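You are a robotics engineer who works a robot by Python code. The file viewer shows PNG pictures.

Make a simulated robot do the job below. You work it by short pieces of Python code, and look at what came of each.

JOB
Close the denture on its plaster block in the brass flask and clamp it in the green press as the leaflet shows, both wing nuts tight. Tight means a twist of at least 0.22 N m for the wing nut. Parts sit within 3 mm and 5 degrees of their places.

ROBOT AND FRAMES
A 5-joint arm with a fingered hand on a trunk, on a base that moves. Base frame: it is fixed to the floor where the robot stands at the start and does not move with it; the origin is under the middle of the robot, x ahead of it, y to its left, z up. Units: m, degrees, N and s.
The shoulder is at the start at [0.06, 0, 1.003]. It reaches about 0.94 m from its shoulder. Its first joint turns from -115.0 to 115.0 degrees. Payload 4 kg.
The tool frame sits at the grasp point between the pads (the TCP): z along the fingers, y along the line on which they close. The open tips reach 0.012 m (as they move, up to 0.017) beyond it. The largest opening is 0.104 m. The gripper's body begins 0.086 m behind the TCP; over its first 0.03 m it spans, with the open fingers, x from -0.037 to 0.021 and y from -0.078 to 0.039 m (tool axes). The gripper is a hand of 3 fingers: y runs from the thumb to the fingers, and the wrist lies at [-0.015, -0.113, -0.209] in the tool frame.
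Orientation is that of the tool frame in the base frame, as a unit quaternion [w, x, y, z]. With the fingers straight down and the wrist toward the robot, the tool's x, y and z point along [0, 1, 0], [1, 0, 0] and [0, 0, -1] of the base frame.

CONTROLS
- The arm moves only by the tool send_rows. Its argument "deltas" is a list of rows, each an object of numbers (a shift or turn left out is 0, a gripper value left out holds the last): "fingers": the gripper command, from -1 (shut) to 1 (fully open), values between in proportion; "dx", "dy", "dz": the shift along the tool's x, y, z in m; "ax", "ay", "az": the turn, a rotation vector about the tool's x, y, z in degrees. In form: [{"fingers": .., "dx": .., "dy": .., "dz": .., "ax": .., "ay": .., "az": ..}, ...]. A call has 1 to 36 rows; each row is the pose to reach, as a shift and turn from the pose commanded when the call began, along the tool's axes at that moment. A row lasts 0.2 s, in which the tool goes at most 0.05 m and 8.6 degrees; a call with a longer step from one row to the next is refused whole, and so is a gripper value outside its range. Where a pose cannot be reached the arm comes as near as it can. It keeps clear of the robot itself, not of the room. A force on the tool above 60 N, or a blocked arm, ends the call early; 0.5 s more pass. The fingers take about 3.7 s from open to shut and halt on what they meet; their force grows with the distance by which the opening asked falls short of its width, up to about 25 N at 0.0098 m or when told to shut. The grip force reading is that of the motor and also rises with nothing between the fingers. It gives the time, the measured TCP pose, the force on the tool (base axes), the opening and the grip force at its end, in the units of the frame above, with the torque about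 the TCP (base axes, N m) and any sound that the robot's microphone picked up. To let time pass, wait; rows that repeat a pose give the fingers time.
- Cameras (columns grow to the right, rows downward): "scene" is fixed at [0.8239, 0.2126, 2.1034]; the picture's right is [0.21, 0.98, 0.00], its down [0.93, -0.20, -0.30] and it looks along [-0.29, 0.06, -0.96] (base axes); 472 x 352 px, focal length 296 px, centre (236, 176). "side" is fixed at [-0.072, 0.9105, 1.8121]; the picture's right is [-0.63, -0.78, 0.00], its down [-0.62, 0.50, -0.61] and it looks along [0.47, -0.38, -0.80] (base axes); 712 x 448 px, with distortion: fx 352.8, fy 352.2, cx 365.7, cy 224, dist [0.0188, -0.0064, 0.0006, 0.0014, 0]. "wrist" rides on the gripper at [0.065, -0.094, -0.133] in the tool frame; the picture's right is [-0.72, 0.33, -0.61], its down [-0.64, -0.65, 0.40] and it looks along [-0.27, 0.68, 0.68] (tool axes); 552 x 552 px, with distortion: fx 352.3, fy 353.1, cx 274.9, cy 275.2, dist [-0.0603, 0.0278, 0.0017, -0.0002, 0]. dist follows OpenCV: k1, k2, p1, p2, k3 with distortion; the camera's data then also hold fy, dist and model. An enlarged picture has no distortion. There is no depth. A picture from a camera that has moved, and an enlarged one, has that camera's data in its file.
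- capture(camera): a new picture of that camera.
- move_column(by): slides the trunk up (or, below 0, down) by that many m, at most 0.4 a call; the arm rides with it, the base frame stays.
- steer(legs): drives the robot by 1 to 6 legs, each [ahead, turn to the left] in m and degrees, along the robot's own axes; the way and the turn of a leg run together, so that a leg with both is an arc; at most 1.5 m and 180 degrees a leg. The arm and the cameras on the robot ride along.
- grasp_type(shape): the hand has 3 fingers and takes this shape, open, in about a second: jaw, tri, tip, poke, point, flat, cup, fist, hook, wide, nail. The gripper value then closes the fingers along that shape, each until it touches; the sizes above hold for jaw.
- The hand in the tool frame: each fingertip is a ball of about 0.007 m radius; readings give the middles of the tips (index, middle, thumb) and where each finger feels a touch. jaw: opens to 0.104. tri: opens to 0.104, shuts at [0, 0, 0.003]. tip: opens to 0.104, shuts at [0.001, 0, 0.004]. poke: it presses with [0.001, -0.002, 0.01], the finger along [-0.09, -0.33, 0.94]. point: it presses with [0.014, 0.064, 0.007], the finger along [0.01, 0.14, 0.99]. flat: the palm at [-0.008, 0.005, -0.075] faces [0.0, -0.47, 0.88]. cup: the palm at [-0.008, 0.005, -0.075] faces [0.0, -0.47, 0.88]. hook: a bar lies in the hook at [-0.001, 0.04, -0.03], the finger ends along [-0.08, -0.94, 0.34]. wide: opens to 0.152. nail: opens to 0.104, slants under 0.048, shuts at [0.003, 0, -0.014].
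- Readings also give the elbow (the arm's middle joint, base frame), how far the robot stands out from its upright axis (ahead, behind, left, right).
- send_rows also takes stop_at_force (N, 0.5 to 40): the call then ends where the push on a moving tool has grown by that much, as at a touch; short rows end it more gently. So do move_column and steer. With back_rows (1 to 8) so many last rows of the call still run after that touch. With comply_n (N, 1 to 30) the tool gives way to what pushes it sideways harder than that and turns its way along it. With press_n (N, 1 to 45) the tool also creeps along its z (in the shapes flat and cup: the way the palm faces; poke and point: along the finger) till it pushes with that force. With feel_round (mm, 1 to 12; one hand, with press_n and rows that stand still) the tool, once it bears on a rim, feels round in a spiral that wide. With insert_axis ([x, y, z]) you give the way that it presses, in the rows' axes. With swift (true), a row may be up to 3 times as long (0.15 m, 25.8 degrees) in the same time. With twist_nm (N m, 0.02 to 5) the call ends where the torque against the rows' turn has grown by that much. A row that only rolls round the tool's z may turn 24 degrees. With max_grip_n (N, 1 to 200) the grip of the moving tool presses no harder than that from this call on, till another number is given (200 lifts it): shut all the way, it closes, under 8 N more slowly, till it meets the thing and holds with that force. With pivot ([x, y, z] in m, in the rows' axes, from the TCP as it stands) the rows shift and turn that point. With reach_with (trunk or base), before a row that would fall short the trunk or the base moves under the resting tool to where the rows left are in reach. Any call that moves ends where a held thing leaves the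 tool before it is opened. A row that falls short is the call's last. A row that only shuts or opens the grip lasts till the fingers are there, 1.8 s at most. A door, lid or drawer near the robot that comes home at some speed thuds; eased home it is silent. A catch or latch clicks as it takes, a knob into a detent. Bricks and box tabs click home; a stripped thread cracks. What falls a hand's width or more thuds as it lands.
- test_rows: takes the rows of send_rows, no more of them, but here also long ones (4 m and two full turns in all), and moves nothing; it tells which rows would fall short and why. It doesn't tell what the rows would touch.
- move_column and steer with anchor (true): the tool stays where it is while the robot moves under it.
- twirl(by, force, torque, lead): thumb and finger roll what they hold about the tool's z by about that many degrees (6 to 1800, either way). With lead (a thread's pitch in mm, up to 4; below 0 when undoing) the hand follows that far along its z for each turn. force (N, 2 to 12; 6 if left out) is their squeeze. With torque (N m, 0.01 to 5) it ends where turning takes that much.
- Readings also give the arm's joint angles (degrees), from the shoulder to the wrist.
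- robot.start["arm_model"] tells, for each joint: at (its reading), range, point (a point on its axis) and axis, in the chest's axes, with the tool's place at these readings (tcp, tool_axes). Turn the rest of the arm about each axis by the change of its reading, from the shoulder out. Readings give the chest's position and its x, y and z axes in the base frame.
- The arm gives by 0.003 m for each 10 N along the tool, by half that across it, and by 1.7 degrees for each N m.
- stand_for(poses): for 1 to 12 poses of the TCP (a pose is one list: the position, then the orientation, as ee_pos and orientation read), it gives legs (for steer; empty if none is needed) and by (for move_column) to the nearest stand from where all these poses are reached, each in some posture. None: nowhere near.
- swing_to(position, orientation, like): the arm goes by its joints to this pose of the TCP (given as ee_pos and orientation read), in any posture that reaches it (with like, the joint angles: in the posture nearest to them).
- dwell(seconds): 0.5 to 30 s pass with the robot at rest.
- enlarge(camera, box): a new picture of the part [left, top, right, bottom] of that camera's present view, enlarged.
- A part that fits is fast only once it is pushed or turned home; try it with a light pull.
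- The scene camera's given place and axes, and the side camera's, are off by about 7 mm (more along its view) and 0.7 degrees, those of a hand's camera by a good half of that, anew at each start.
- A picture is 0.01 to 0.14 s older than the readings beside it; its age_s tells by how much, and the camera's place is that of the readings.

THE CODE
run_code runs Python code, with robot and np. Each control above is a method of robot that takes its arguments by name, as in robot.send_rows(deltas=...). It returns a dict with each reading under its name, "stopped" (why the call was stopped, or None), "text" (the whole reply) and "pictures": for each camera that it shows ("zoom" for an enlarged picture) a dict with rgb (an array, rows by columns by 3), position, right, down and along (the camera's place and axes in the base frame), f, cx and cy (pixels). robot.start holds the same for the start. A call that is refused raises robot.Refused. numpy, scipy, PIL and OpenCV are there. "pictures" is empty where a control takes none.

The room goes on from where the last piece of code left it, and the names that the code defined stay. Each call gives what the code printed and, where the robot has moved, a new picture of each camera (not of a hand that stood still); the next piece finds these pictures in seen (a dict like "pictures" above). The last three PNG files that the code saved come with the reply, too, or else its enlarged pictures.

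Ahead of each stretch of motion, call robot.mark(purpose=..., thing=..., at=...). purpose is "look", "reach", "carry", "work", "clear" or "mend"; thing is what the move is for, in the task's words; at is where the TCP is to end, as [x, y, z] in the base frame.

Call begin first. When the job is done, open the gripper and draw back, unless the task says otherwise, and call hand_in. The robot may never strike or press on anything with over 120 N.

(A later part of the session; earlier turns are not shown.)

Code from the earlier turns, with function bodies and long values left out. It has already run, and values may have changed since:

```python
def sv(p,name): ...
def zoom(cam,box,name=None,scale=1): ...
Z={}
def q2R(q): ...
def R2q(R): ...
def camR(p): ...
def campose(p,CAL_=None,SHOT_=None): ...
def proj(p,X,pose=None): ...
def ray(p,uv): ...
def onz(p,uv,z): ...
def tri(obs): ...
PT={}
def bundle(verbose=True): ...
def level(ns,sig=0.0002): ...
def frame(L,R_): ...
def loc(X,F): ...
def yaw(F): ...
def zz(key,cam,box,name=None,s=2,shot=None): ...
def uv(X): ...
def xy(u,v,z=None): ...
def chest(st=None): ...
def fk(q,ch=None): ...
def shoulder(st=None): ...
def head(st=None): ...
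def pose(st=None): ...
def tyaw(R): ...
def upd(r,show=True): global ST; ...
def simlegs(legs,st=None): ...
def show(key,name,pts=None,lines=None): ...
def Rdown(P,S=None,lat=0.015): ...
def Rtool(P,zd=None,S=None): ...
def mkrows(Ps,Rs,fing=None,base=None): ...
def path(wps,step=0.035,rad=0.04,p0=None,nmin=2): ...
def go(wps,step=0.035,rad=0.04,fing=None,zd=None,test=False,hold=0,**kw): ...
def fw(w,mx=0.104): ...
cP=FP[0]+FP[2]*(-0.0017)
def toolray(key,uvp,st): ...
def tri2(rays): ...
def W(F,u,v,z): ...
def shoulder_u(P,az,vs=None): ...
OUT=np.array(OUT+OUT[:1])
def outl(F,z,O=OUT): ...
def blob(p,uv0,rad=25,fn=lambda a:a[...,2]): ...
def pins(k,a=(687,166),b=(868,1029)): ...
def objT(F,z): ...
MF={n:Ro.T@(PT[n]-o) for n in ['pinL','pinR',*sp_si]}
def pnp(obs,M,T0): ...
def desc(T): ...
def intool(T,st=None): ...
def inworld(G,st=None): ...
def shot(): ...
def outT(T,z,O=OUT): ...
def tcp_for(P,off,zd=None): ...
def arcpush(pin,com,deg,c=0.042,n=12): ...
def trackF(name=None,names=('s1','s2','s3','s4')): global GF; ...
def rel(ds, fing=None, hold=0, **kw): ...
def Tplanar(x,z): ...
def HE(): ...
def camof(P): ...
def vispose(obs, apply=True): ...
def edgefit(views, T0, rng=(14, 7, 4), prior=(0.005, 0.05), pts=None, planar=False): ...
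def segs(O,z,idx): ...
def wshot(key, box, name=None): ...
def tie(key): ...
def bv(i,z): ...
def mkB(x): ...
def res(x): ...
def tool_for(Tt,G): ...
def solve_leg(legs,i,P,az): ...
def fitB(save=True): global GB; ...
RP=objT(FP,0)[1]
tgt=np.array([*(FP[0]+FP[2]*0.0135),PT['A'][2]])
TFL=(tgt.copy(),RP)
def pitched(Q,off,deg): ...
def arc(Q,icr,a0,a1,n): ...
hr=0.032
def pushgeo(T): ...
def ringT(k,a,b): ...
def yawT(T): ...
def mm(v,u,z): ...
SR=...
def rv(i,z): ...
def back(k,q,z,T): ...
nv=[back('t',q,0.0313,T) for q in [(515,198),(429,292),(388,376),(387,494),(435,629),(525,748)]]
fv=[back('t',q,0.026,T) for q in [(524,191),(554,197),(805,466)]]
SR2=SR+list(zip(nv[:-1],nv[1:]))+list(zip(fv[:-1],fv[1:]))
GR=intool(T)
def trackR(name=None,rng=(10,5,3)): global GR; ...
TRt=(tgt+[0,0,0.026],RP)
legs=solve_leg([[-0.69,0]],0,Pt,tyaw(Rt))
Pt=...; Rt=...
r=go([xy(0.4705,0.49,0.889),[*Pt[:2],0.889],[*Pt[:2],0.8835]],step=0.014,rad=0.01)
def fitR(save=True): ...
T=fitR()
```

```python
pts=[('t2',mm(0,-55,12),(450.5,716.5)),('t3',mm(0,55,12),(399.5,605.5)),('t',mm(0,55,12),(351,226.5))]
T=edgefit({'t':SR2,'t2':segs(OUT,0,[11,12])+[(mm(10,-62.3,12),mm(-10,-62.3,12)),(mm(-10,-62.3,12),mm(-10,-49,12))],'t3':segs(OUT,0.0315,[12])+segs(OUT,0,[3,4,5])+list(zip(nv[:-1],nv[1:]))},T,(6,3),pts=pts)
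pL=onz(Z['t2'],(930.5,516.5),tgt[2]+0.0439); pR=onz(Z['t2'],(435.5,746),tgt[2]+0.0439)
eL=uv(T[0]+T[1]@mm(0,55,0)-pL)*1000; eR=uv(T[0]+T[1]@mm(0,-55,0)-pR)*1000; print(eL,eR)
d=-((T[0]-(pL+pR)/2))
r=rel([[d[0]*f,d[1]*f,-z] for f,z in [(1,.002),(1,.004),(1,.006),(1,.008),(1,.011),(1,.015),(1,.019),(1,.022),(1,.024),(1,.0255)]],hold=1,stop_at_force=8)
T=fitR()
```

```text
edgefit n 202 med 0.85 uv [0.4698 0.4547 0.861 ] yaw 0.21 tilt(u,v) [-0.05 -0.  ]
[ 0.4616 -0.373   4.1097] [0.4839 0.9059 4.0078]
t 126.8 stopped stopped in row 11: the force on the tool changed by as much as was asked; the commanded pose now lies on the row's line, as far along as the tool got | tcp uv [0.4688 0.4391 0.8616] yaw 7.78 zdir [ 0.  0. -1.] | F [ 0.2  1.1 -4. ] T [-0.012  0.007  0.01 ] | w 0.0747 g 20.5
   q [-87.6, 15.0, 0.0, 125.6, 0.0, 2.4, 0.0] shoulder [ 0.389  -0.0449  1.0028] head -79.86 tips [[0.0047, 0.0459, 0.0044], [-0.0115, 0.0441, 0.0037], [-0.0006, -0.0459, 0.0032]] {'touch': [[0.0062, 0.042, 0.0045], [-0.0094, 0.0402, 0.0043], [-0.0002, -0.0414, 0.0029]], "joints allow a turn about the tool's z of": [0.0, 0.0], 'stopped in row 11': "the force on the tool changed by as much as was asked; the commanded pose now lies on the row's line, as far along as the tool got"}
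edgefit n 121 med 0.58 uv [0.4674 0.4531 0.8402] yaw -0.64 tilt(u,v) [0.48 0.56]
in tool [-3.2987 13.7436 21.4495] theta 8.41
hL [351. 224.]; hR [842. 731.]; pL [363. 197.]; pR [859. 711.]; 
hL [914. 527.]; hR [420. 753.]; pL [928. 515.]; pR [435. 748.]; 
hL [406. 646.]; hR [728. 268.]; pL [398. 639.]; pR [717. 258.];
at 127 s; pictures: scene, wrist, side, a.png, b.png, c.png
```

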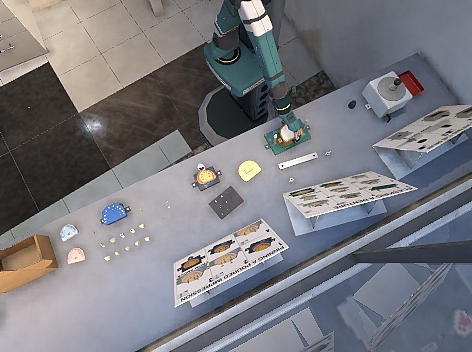

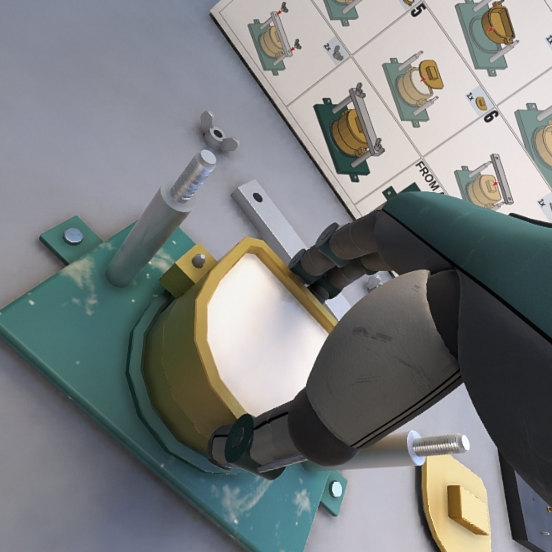

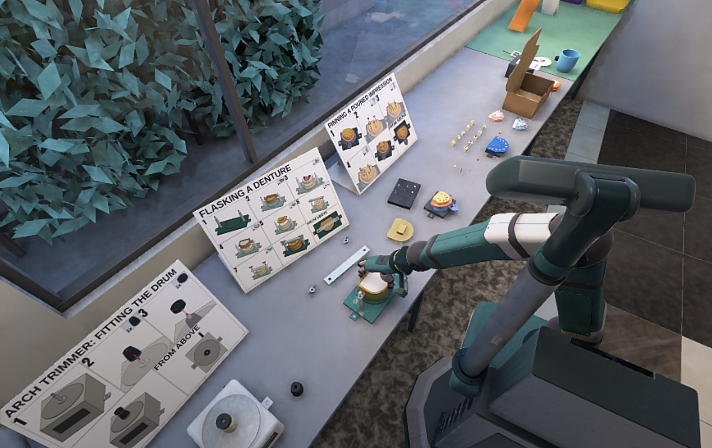

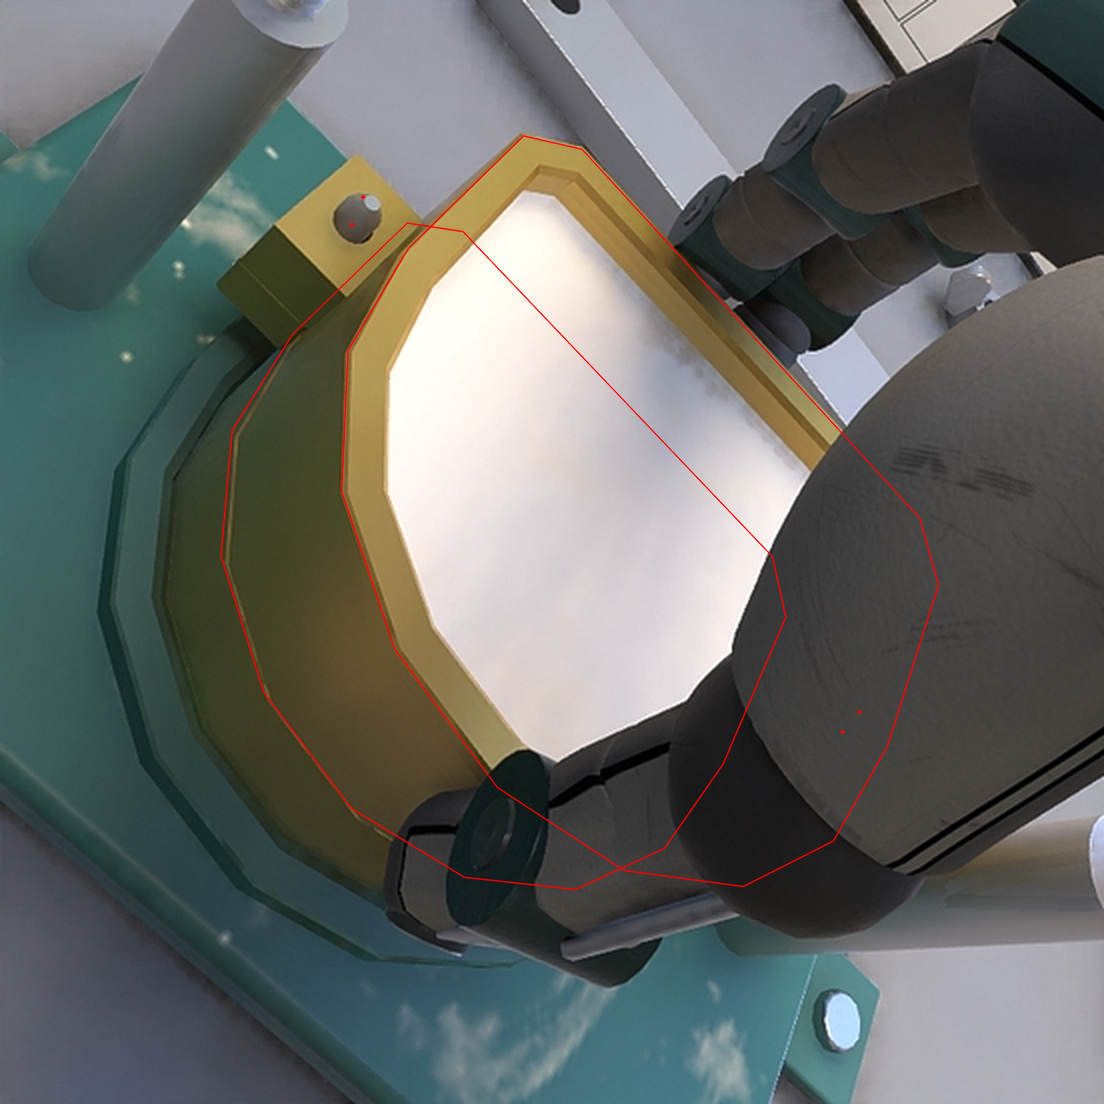

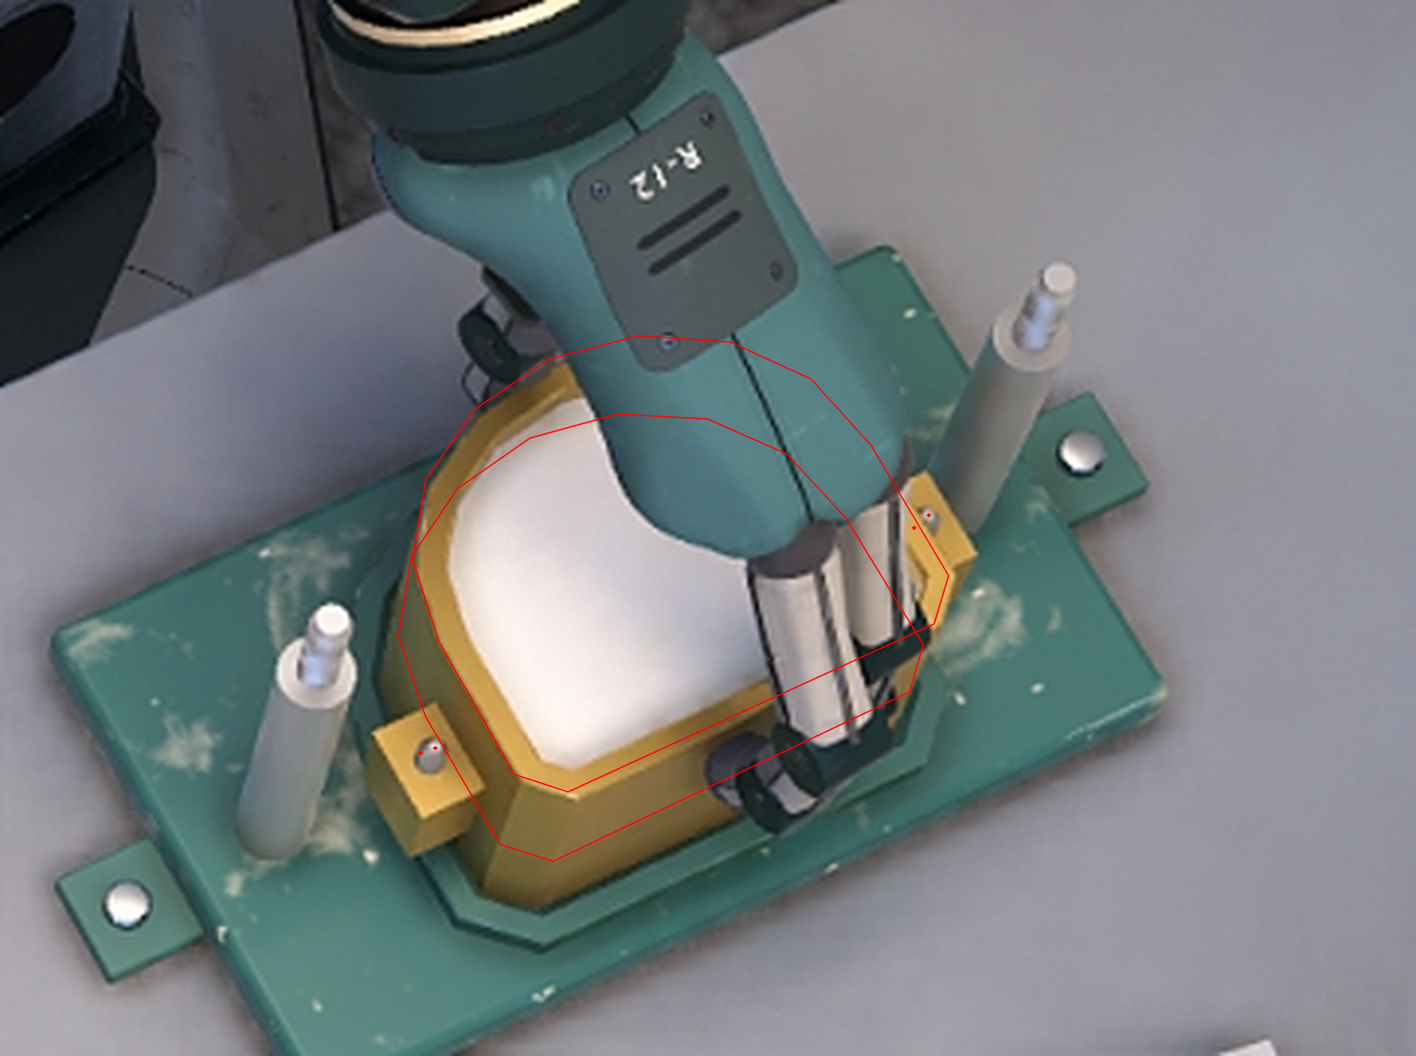

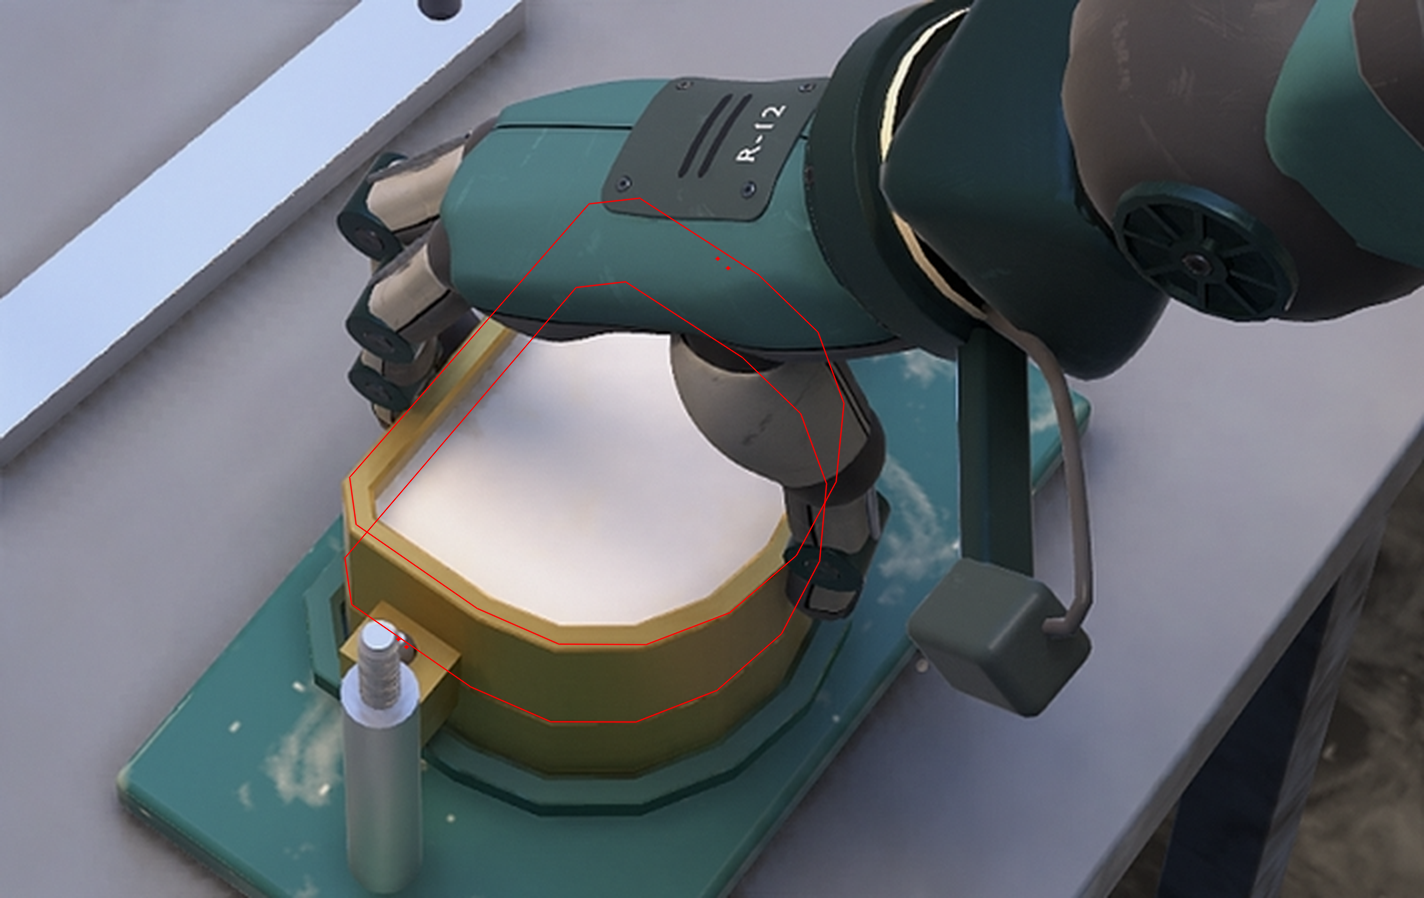

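```python
FL=frame((PT['kFL']+PT['kBL'])/2,(PT['kFR']+PT['kBR'])/2); zk=np.mean([PT[n][2] for n in ['kFL','kBL','kFR','kBR']])
LOUT=OUT+np.array([0,13.5]); TL=objT(FL,zk-0.012)   # origin: boss centre on the plate's top
TL=edgefit({'lid_sc':segs(LOUT,-0.0003,range(1,8)),'lid_si':segs(LOUT,-0.0003,[7,8,9,10,11,12]),'lid_w0':segs(LOUT,-0.0003,[9,10,11])},TL,(10,5,3),prior=(0.002,0.0005))
for n in ['kFL','kBL','kFR','kBR']: print(TL[1].T@(PT[n]-TL[0])*1000)
gL=TL[0]+TL[1]@np.array([0,0.001,0.0113])
legs=solve_leg([[0.27,0]],0,gL,yawT(TL)); sl=simlegs(legs); print(legs,sl)
sh=xy(*sl[1])-shoulder()[:2]; e=np.array([*(gL[:2]-sh),0.94])
robot.mark(purpose='clear',thing='upper ring of the brass flask',at=e.tolist())
r=upd(robot.send_rows(deltas=[dict(fingers=fw(0.10,0.152))]))
p,_=pose(); r=go([p+[0,0,0.06],e],step=0.025,rad=0.03,fing=None)
robot.mark(purpose='reach',thing='lid of the brass flask',at=gL.tolist())
r=upd(robot.steer(legs=legs))
r=go([gL+[0,0,0.025]],step=0.013,fing=fw(0.038,0.152))
wshot('t',[100,200,410,510]); show('t','a.png',{n:PT[n] for n in ['kFL','kBL','kFR','kBR','scrR','K']},[outT(TL,0,LOUT)])
zz('t2','scene',[262,108,322,153],None,3); show('t2','b.png',None,[outT(TRt,hr)])
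```

```text
edgefit n 88 med 0.51 uv [0.2276 0.5038 0.8112] yaw 10.99 tilt(u,v) [-0.    0.01]
[-12.0001  19.1261  11.7675]
[10.3804 19.7967 11.7612]
[-11.8267 -19.1313  11.8464]
[ 10.1835 -19.0752  11.8097]
[[0.2770693749758162, 0]] (array([ 0.1753, -0.0067]), array([0.1162, 0.0039]), np.float64(-79.85737375078311))
t 127.9 stopped None | tcp uv [0.4689 0.4393 0.8614] yaw 7.78 zdir [ 0.  0. -1.] | F [-0.7  0.3  0.8] T [-0.032  0.002  0.03 ] | w 0.0967 g 0.0
   q [-87.6, 15.1, 0.0, 125.6, 0.0, 2.2, 0.0] shoulder [ 0.3889 -0.0451  1.0028] head -79.86 tips [[0.0062, 0.0562, 0.0038], [-0.0101, 0.057, 0.0038], [-0.0005, -0.0586, 0.0014]] {'mean force': [-0.07, -0.03, -0.77], "joints allow a turn about the tool's z of": [0.0, 0.0]}
t 129.7 stopped None | tcp uv [0.5025 0.4551 0.9386] yaw 11.18 zdir [ 0.0028  0.0029 -1.    ] | F [-0.2  0.6 -0.7] T [-0.012  0.007 -0.02 ] | w 0.0958 g 0.1
   q [-91.0, 9.5, 0.0, 117.4, 0.0, 15.8, 0.1] shoulder [ 0.3889 -0.0452  1.0028] head -79.86 tips [[0.0062, 0.0562, 0.0038], [-0.0101, 0.057, 0.0038], [0.0006, -0.057, 0.002]] {"joints allow a turn about the tool's z of": [0.0, 0.0]}
t 131.7 stopped None | tcp uv [0.2295 0.5012 0.9386] yaw 10.67 zdir [ 0.0027  0.0029 -1.    ] | F [0.8 0.1 0. ] T [ 0.032 -0.044  0.06 ] | w 0.0958 g 0.0
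   q [-91.0, 9.5, 0.0, 117.4, 0.0, 15.8, 0.2] shoulder [0.1169 0.0013 1.0029] head -80.09 tips [[0.0062, 0.0562, 0.0038], [-0.0101, 0.057, 0.0038], [0.0006, -0.057, 0.002]] {}
t 133.8 stopped None | tcp uv [0.2274 0.507  0.8486] yaw 10.67 zdir [ 0.0027  0.0029 -1.    ] | F [0.6 0.2 0.7] T [-0.015 -0.024  0.02 ] | w 0.0366 g 0.1
   q [-90.9, 19.7, 0.0, 121.5, 0.0, 1.6, 0.0] shoulder [0.1164 0.0015 1.0028] head -80.08 tips [[0.0056, 0.0265, 0.0054], [-0.0106, 0.0261, 0.0038], [-0.0001, -0.0269, 0.003]] {"joints allow a turn about the tool's z of": [0.0, 0.0]}
kFL [348. 588.]; kBL [414. 462.]; kFR [553. 734.]; kBR [602. 607.];
at 134 s; pictures: scene, wrist, side, a.png, b.png
```

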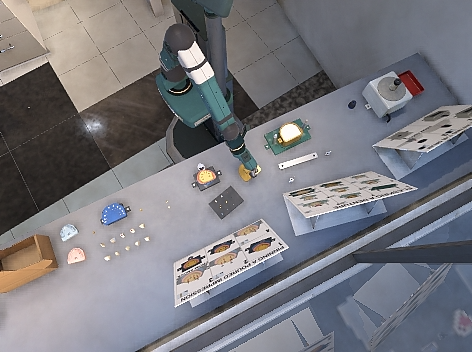

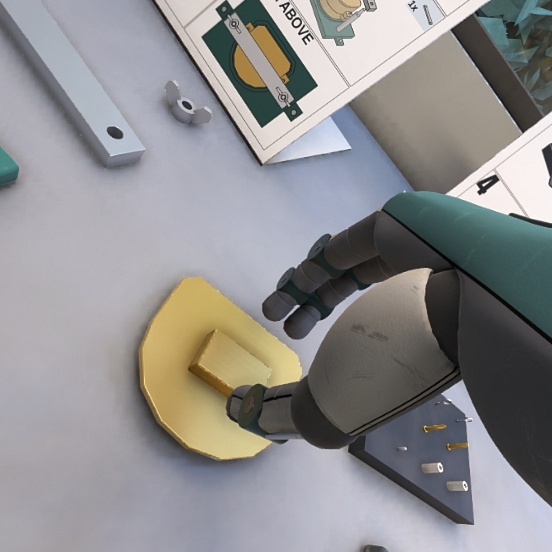

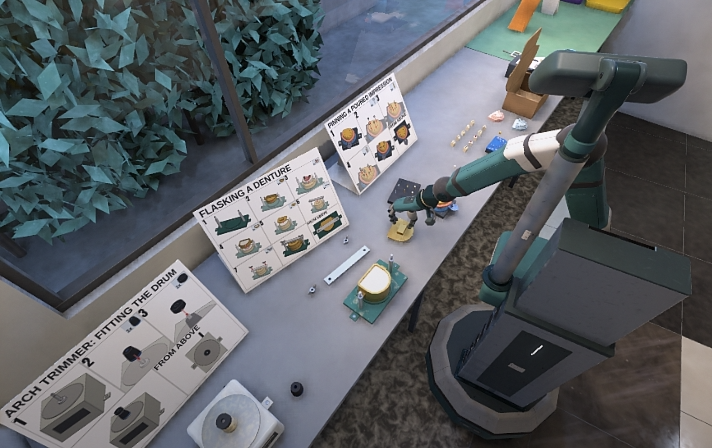

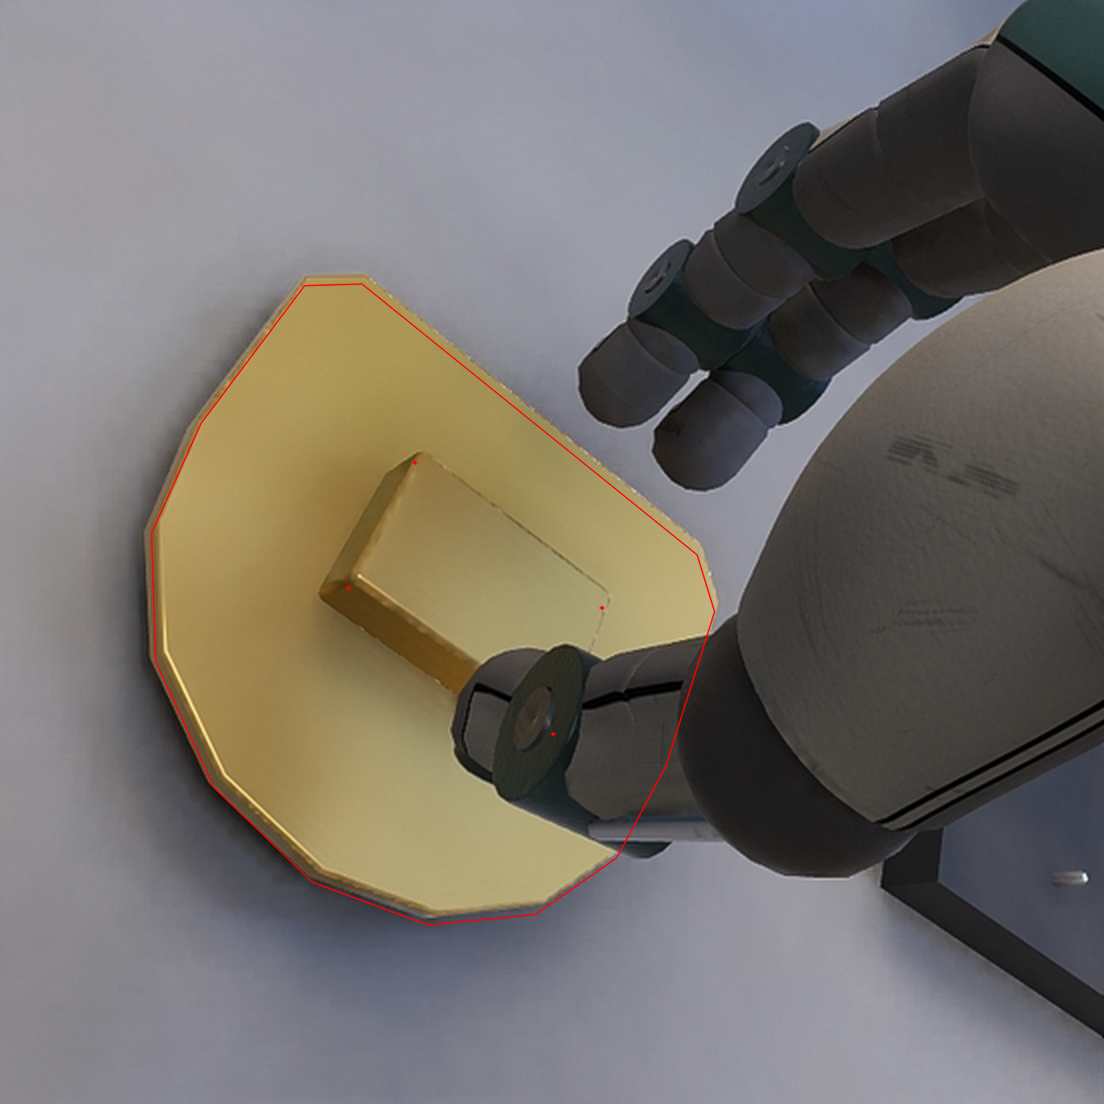

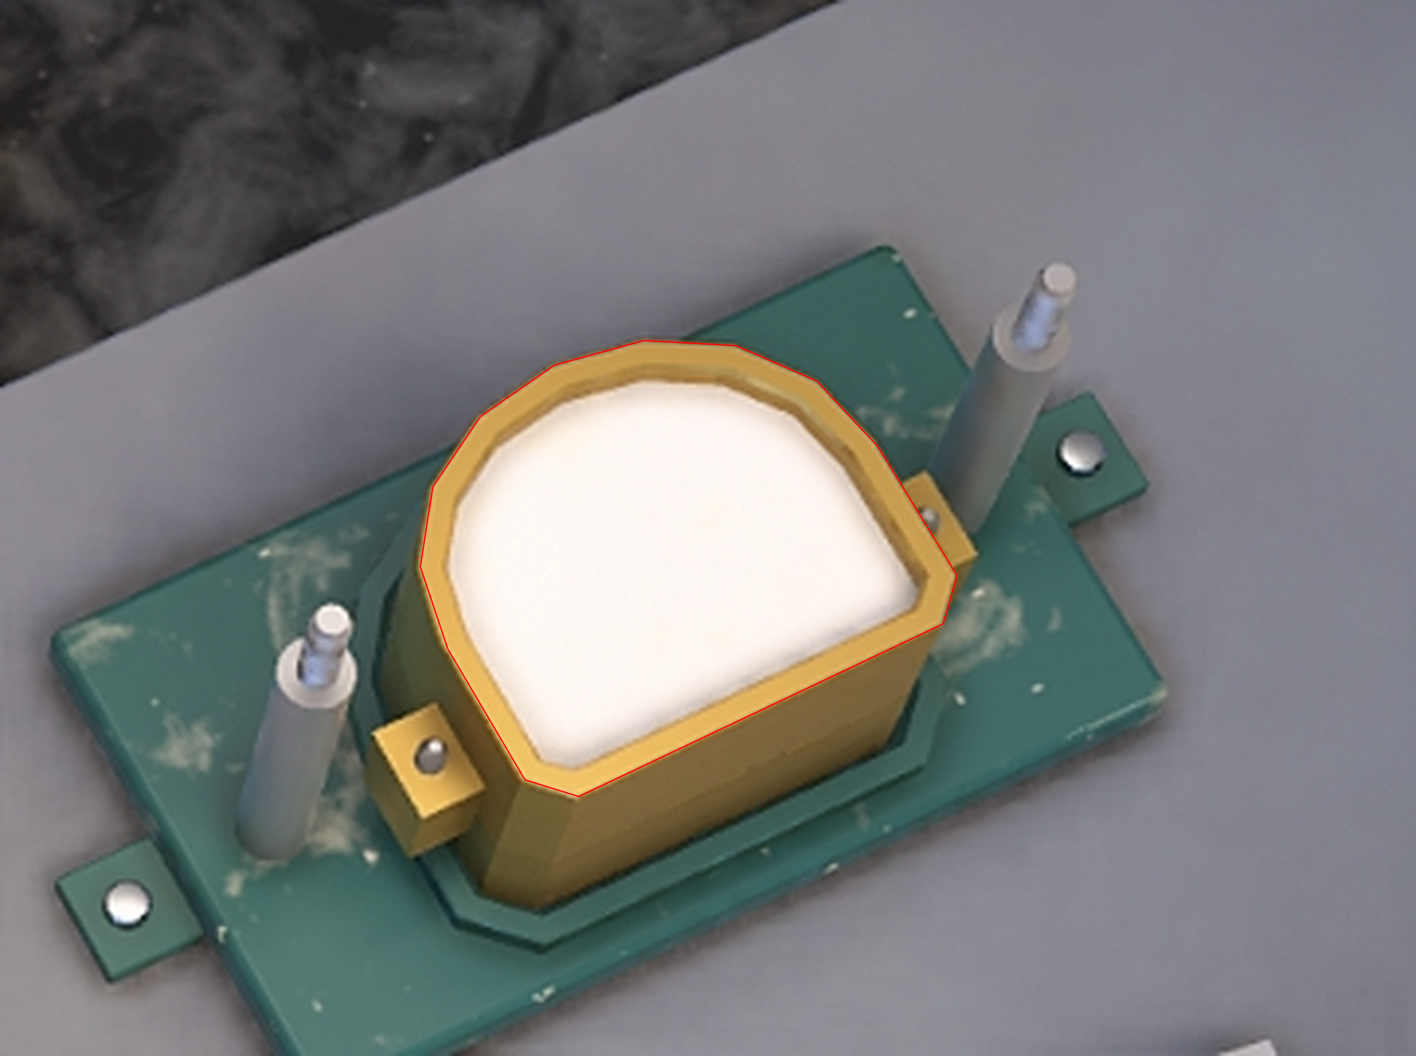

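```python
Lv=outT(TL,0,LOUT)
P=vispose([('t',Lv[0],(368,277)),('t',Lv[1],(310,278)),('t',Lv[4],(165,652)),('t',Lv[5],(222,773)),('t',Lv[6],(321,872)),('t',Lv[12],(703,545)),('t',PT['kFL'],(358,577)),('t',PT['kBL'],(424,454))])
gL=TL[0]+TL[1]@np.array([-0.0008,0.001,0.0105])
zd=Rdown(gL)@np.array([0,np.sin(np.radians(1.5)),1])
r=go([gL+[0,0,0.008],gL],step=0.005,rad=0.004,zd=zd,fing=fw(0.032,0.152),stop_at_force=2.5)
r=upd(robot.send_rows(deltas=[dict(fingers=-1)],max_grip_n=21))
SL=segs(LOUT,-0.0003,[0])+[(mm(39.1,40,-.3),mm(39.1,20,-.3))]+segs(LOUT,-0.0045,[1,2,3,4,5,6])
wshot('t',[100,200,410,510]); T=edgefit({'t':SL},TL,(16,8,4),planar=True); GL=intool(T); print(GL[0]*1000); show('t','a.png',None,[outT(T,0,LOUT),outT(T,-0.0045,LOUT)])
```

```text
vis tcp [0.2271 0.5056 0.8476] yaw 10.66 zdir [ 0.0019  0.0039 -1.    ] rms 1.35
t 136.0 stopped stopped in row 7: the force on the tool changed by as much as was asked; the commanded pose now lies on the row's line, as far along as the tool got | tcp uv [0.2291 0.5026 0.8228] yaw 11.18 zdir [-0.0006  0.0226 -0.9997] | F [-0.  -1.   1.1] T [ 0.019 -0.036  0.01 ] | w 0.0311 g 0.1
   q [-91.1, 22.5, 0.0, 123.2, 0.0, -4.0, -0.3] shoulder [0.116  0.002  1.0039] head -80.08 tips [[0.0062, 0.0223, 0.0046], [-0.0104, 0.0224, 0.0038], [-0.0001, -0.0241, 0.0028]] {'touch': [None, None, [0.004, -0.0275, 0.0119]], "joints allow a turn about the tool's z of": [0.0, 0.0], 'stopped in row 7': "the force on the tool changed by as much as was asked; the commanded pose now lies on the row's line, as far along as the tool got"}
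t 137.3 stopped None | tcp uv [0.2293 0.5023 0.8226] yaw 11.18 zdir [-0.0006  0.0226 -0.9997] | F [ 0.4 -0.2  0.1] T [-0.044  0.01   0.08 ] | w 0.0178 g 21.3
   q [-91.1, 22.5, 0.0, 123.3, 0.0, -4.1, -0.3] shoulder [0.116  0.002  1.0039] head -80.08 tips [[0.0051, 0.0165, 0.0038], [-0.0114, 0.0168, 0.0038], [0.0003, -0.0169, 0.0034]] {'mean force': [0.27, -0.1, 0.56], 'touch': [[0.0048, 0.0118, 0.004], [-0.0108, 0.0126, 0.0046], [0.0005, -0.0118, 0.0027]], "joints allow a turn about the tool's z of": [0.0, 0.0]}
edgefit n 51 med 1.45 uv [0.228  0.5055 0.8112] yaw 15.03 tilt(u,v) [-0.    0.01]
[-1.8301  2.7009 11.4634]
at 137 s; pictures: scene, wrist, side, a.png
```

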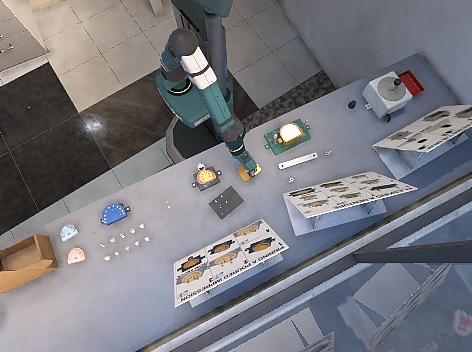

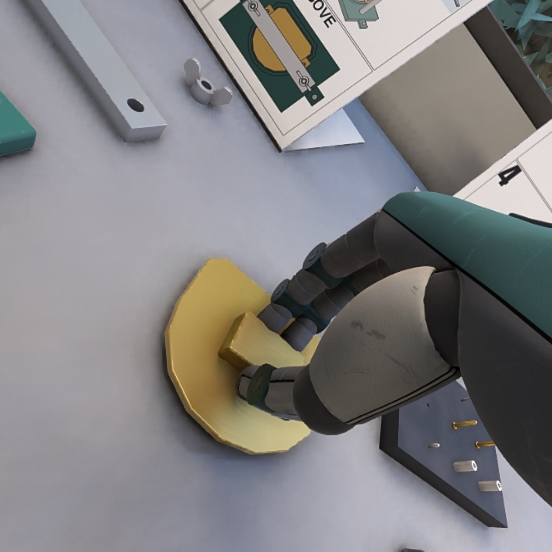

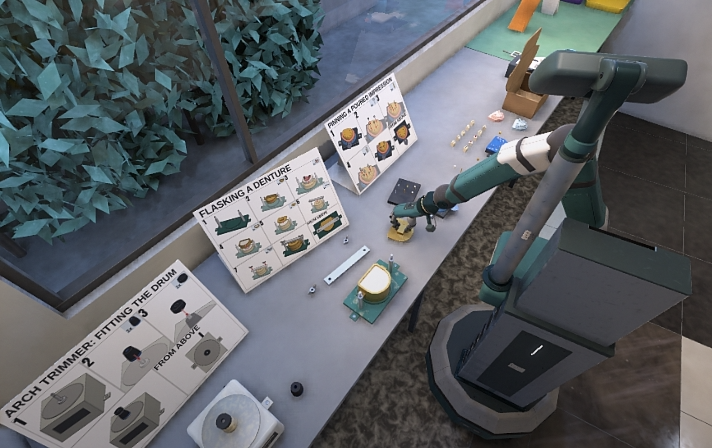

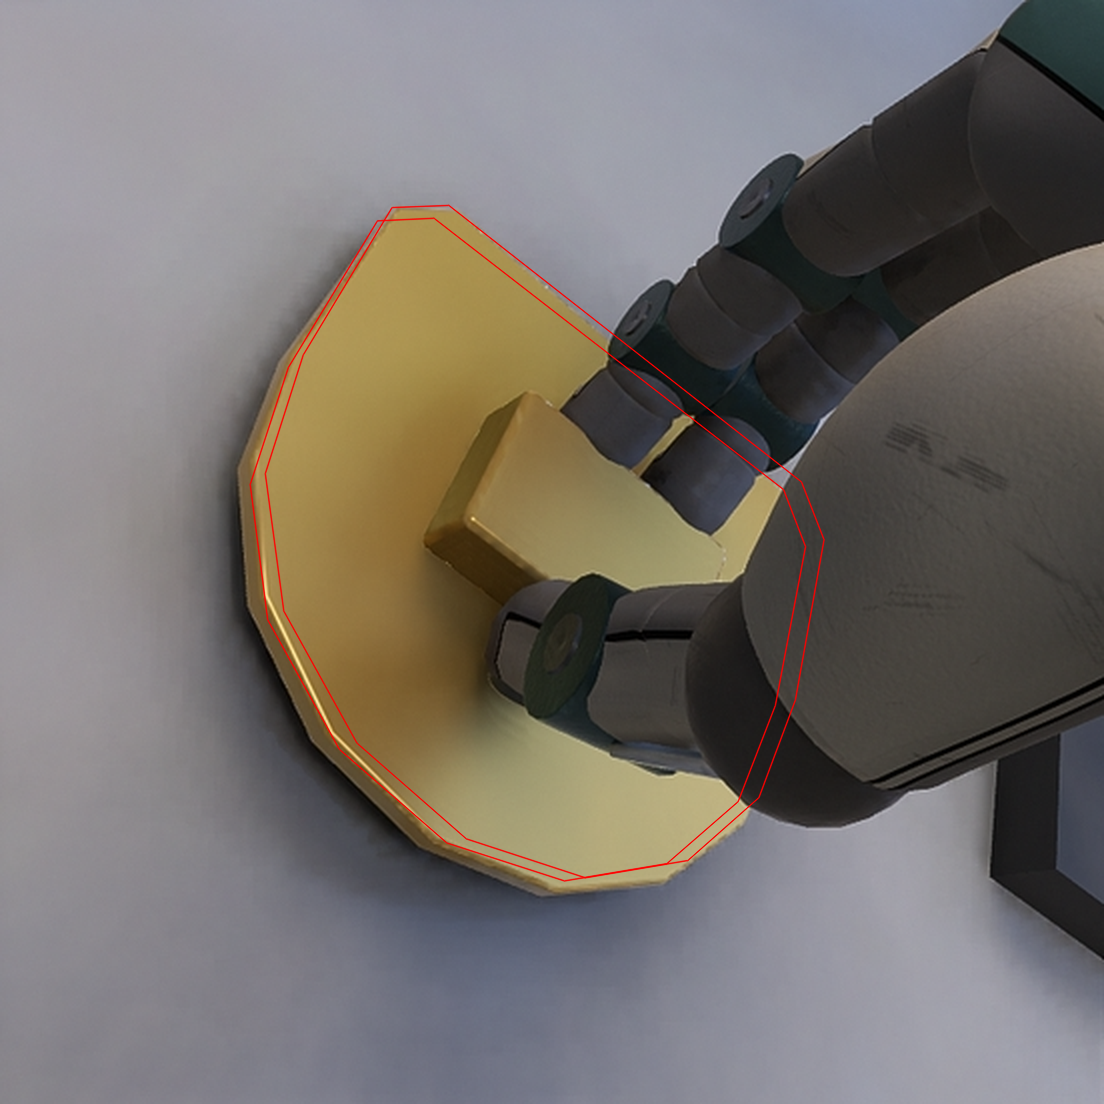

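```python
def lv(i,z): return np.array([LOUT[i][1]/1000,LOUT[i][0]/1000,z])
ML={n:TL[1].T@(PT[n]-TL[0]) for n in ['kFL','kBL','kFR','kBR']}
pts=[('t',lv(0,0),(452,208)),('t',lv(1,0),(396,209)),('t',lv(4,0),(266,598)),('t',lv(5,0),(330,732)),('t',lv(3,-.0045),(238,470)),('t',lv(4,-.0045),(249,607)),('t',lv(5,-.0045),(312,741)),('t',lv(6,-.0045),(417,847)),('t',lv(7,-.0045),(547,896)),('t',ML['kFL'],(471,519)),('t',ML['kBL'],(527,393))]
T,e=pnp({'t':{i:q for i,(k,X,q) in enumerate(pts)}},{i:X for i,(k,X,q) in enumerate(pts)},TL); print(e,desc(T))
SL=segs(LOUT,-0.0003,[0])+[(mm(39.1,40,-.3),mm(39.1,8,-.3))]+segs(LOUT,-0.0045,[1,2,3,4,5,6,7])
T=edgefit({'t':SL},T,(5,3),pts=pts); GL=intool(T); print(GL[0]*1000); show('t','a.png',None,[outT(T,0,LOUT)])
def trackL(name=None,rng=(7,4,3)):
    global GL
    wshot('t',[100,200,410,510]); T=edgefit({'t':SL},inworld(GL),rng,prior=(0.001,0.02)); GL=intool(T); print('in tool',GL[0]*1000,'theta %.2f'%(tyaw(pose()[1])-yawT(T)))
    if name: show('t',name,{n:T[0]+T[1]@ML[n] for n in ML},[outT(T,0,LOUT)])
    return T
robot.mark(purpose='carry',thing='lid of the brass flask',at=[*cP,0.888])
r=rel([[0,0,z] for z in [0.001,0.003,0.006,0.009,0.012]])
T=trackL('b.png')
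```

```text
2.5765426925533355 uv [0.2288 0.5028 0.8113] yaw 11.45 tilt(u,v) [-0.32  1.56]
edgefit n 94 med 0.53 uv [0.229  0.5026 0.812 ] yaw 11.49 tilt(u,v) [0.07 1.04]
[-0.3726  0.0253 10.5884]

t 138.9 stopped None | tcp uv [0.2298 0.5046 0.8367] yaw 11.28 zdir [ 0.0009  0.0212 -0.9998] | F [-0.1 -0.3 -6.6] T [-0.01  -0.002 -0.05 ] | w 0.0166 g 20.8
   q [-91.1, 20.9, 0.0, 122.9, 0.0, -2.1, -0.3] shoulder [0.116  0.0025 1.0039] head -80.08 tips [[0.0051, 0.0165, 0.0038], [-0.0108, 0.0161, 0.0036], [0.0003, -0.0169, 0.0034]] {'touch': [[0.0043, 0.0121, 0.0047], [-0.011, 0.0117, 0.0044], [-0.0001, -0.0119, 0.0031]], "joints allow a turn about the tool's z of": [0.0, 0.0]}
edgefit n 77 med 0.42 uv [0.2297 0.5049 0.8259] yaw 9.55 tilt(u,v) [-0.63  1.3 ]
in tool [-0.0773 -0.009  10.7641] theta 1.72
kFL [468. 511.]; kBL [531. 387.]; kFR [678. 685.]; kBR [720. 557.];
at 139 s; pictures: scene, wrist, side, a.png, b.png
```

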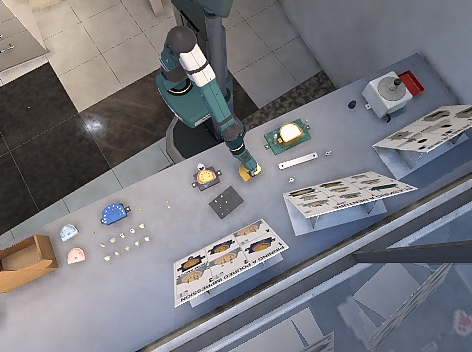

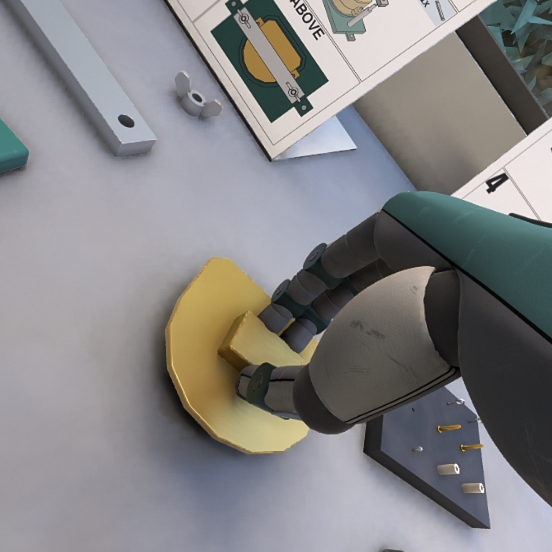

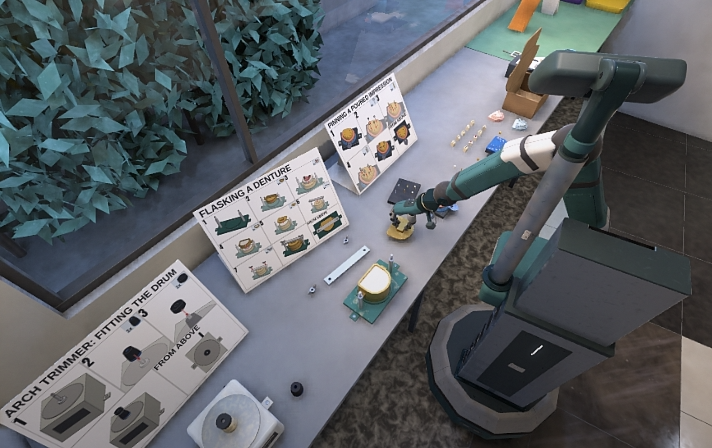

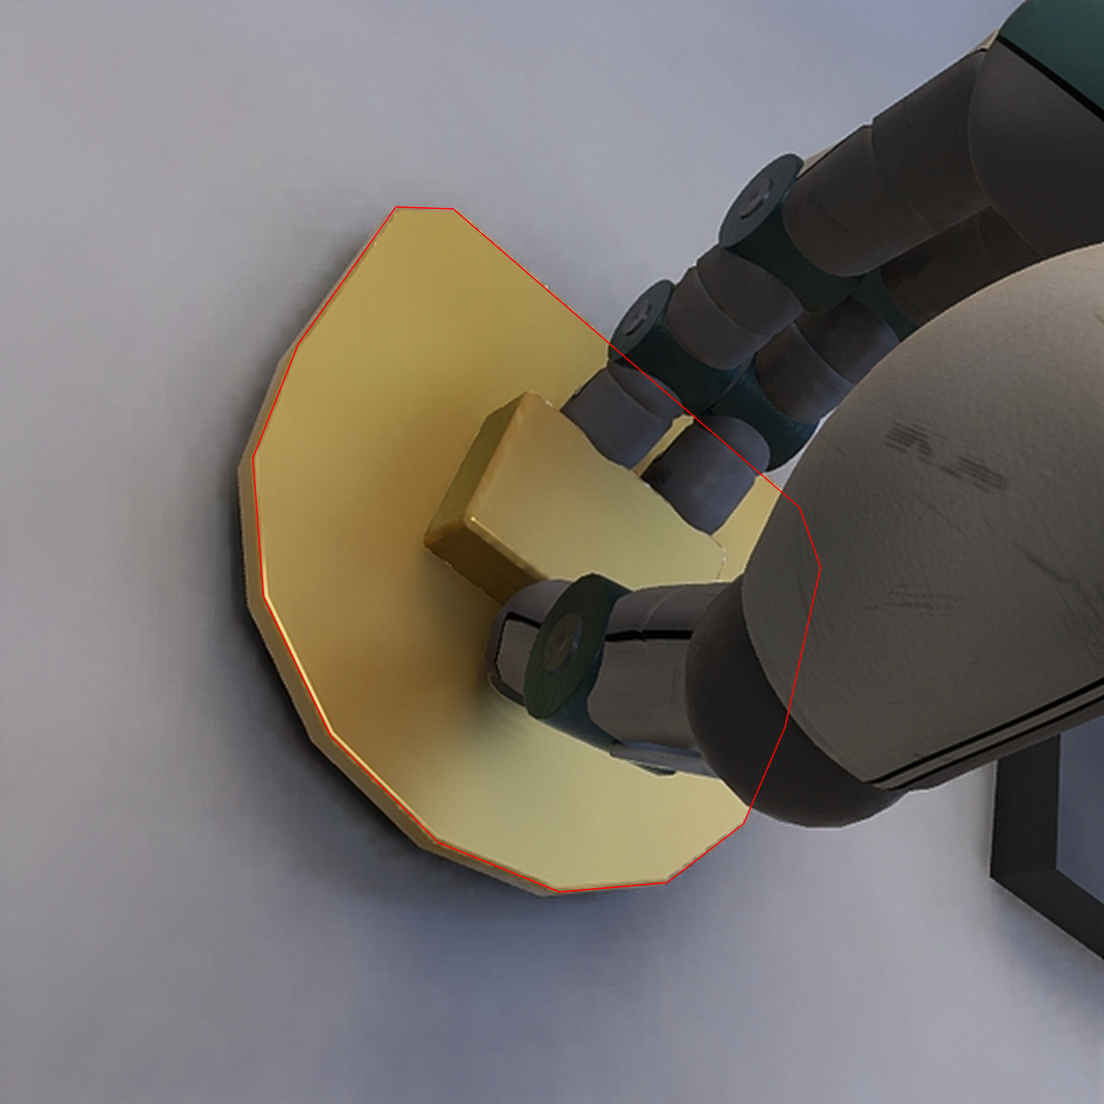

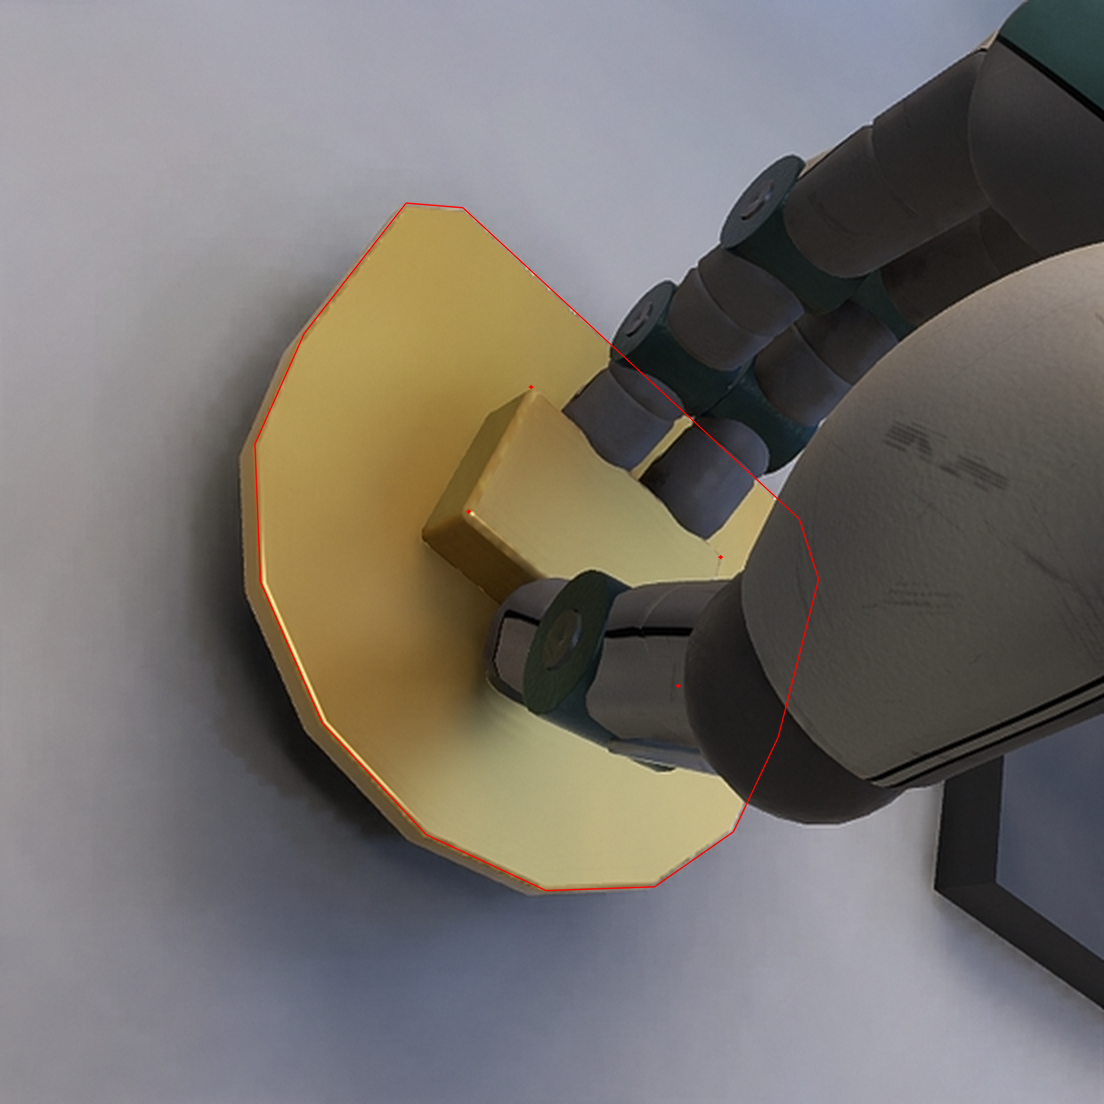

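```python
print(GL, LOUT, ML.keys())
print(desc(inworld(GL)))
zz('a','scene',[230,90,350,180],'a.png',2); zz('b','side',[280,200,470,320],'b.png',2)
```

```text
(array([-0.0001, -0.    ,  0.0108]), array([[-0.03  ,  0.9994, -0.0186],
       [ 0.9987,  0.0307,  0.041 ],
       [ 0.0416, -0.0173, -0.999 ]])) [[ 40.1  39.1]
 [ 47.6  31.5]
 [ 47.6   1. ]
 [ 44.  -16.5]
 [ 33.7 -30.2]
 [ 18.2 -39.2]
 [  0.  -42.4]
 [-18.2 -39.2]
 [-33.7 -30.2]
 [-44.  -16.5]
 [-47.6   1. ]
 [-47.6  31.5]
 [-40.1  39.1]
 [ 40.1  39.1]] dict_keys(['kFL', 'kBL', 'kFR', 'kBR'])
uv [0.2297 0.5049 0.8259] yaw 9.55 tilt(u,v) [-0.63  1.3 ]
at 139 s; pictures: a.png, b.png
```

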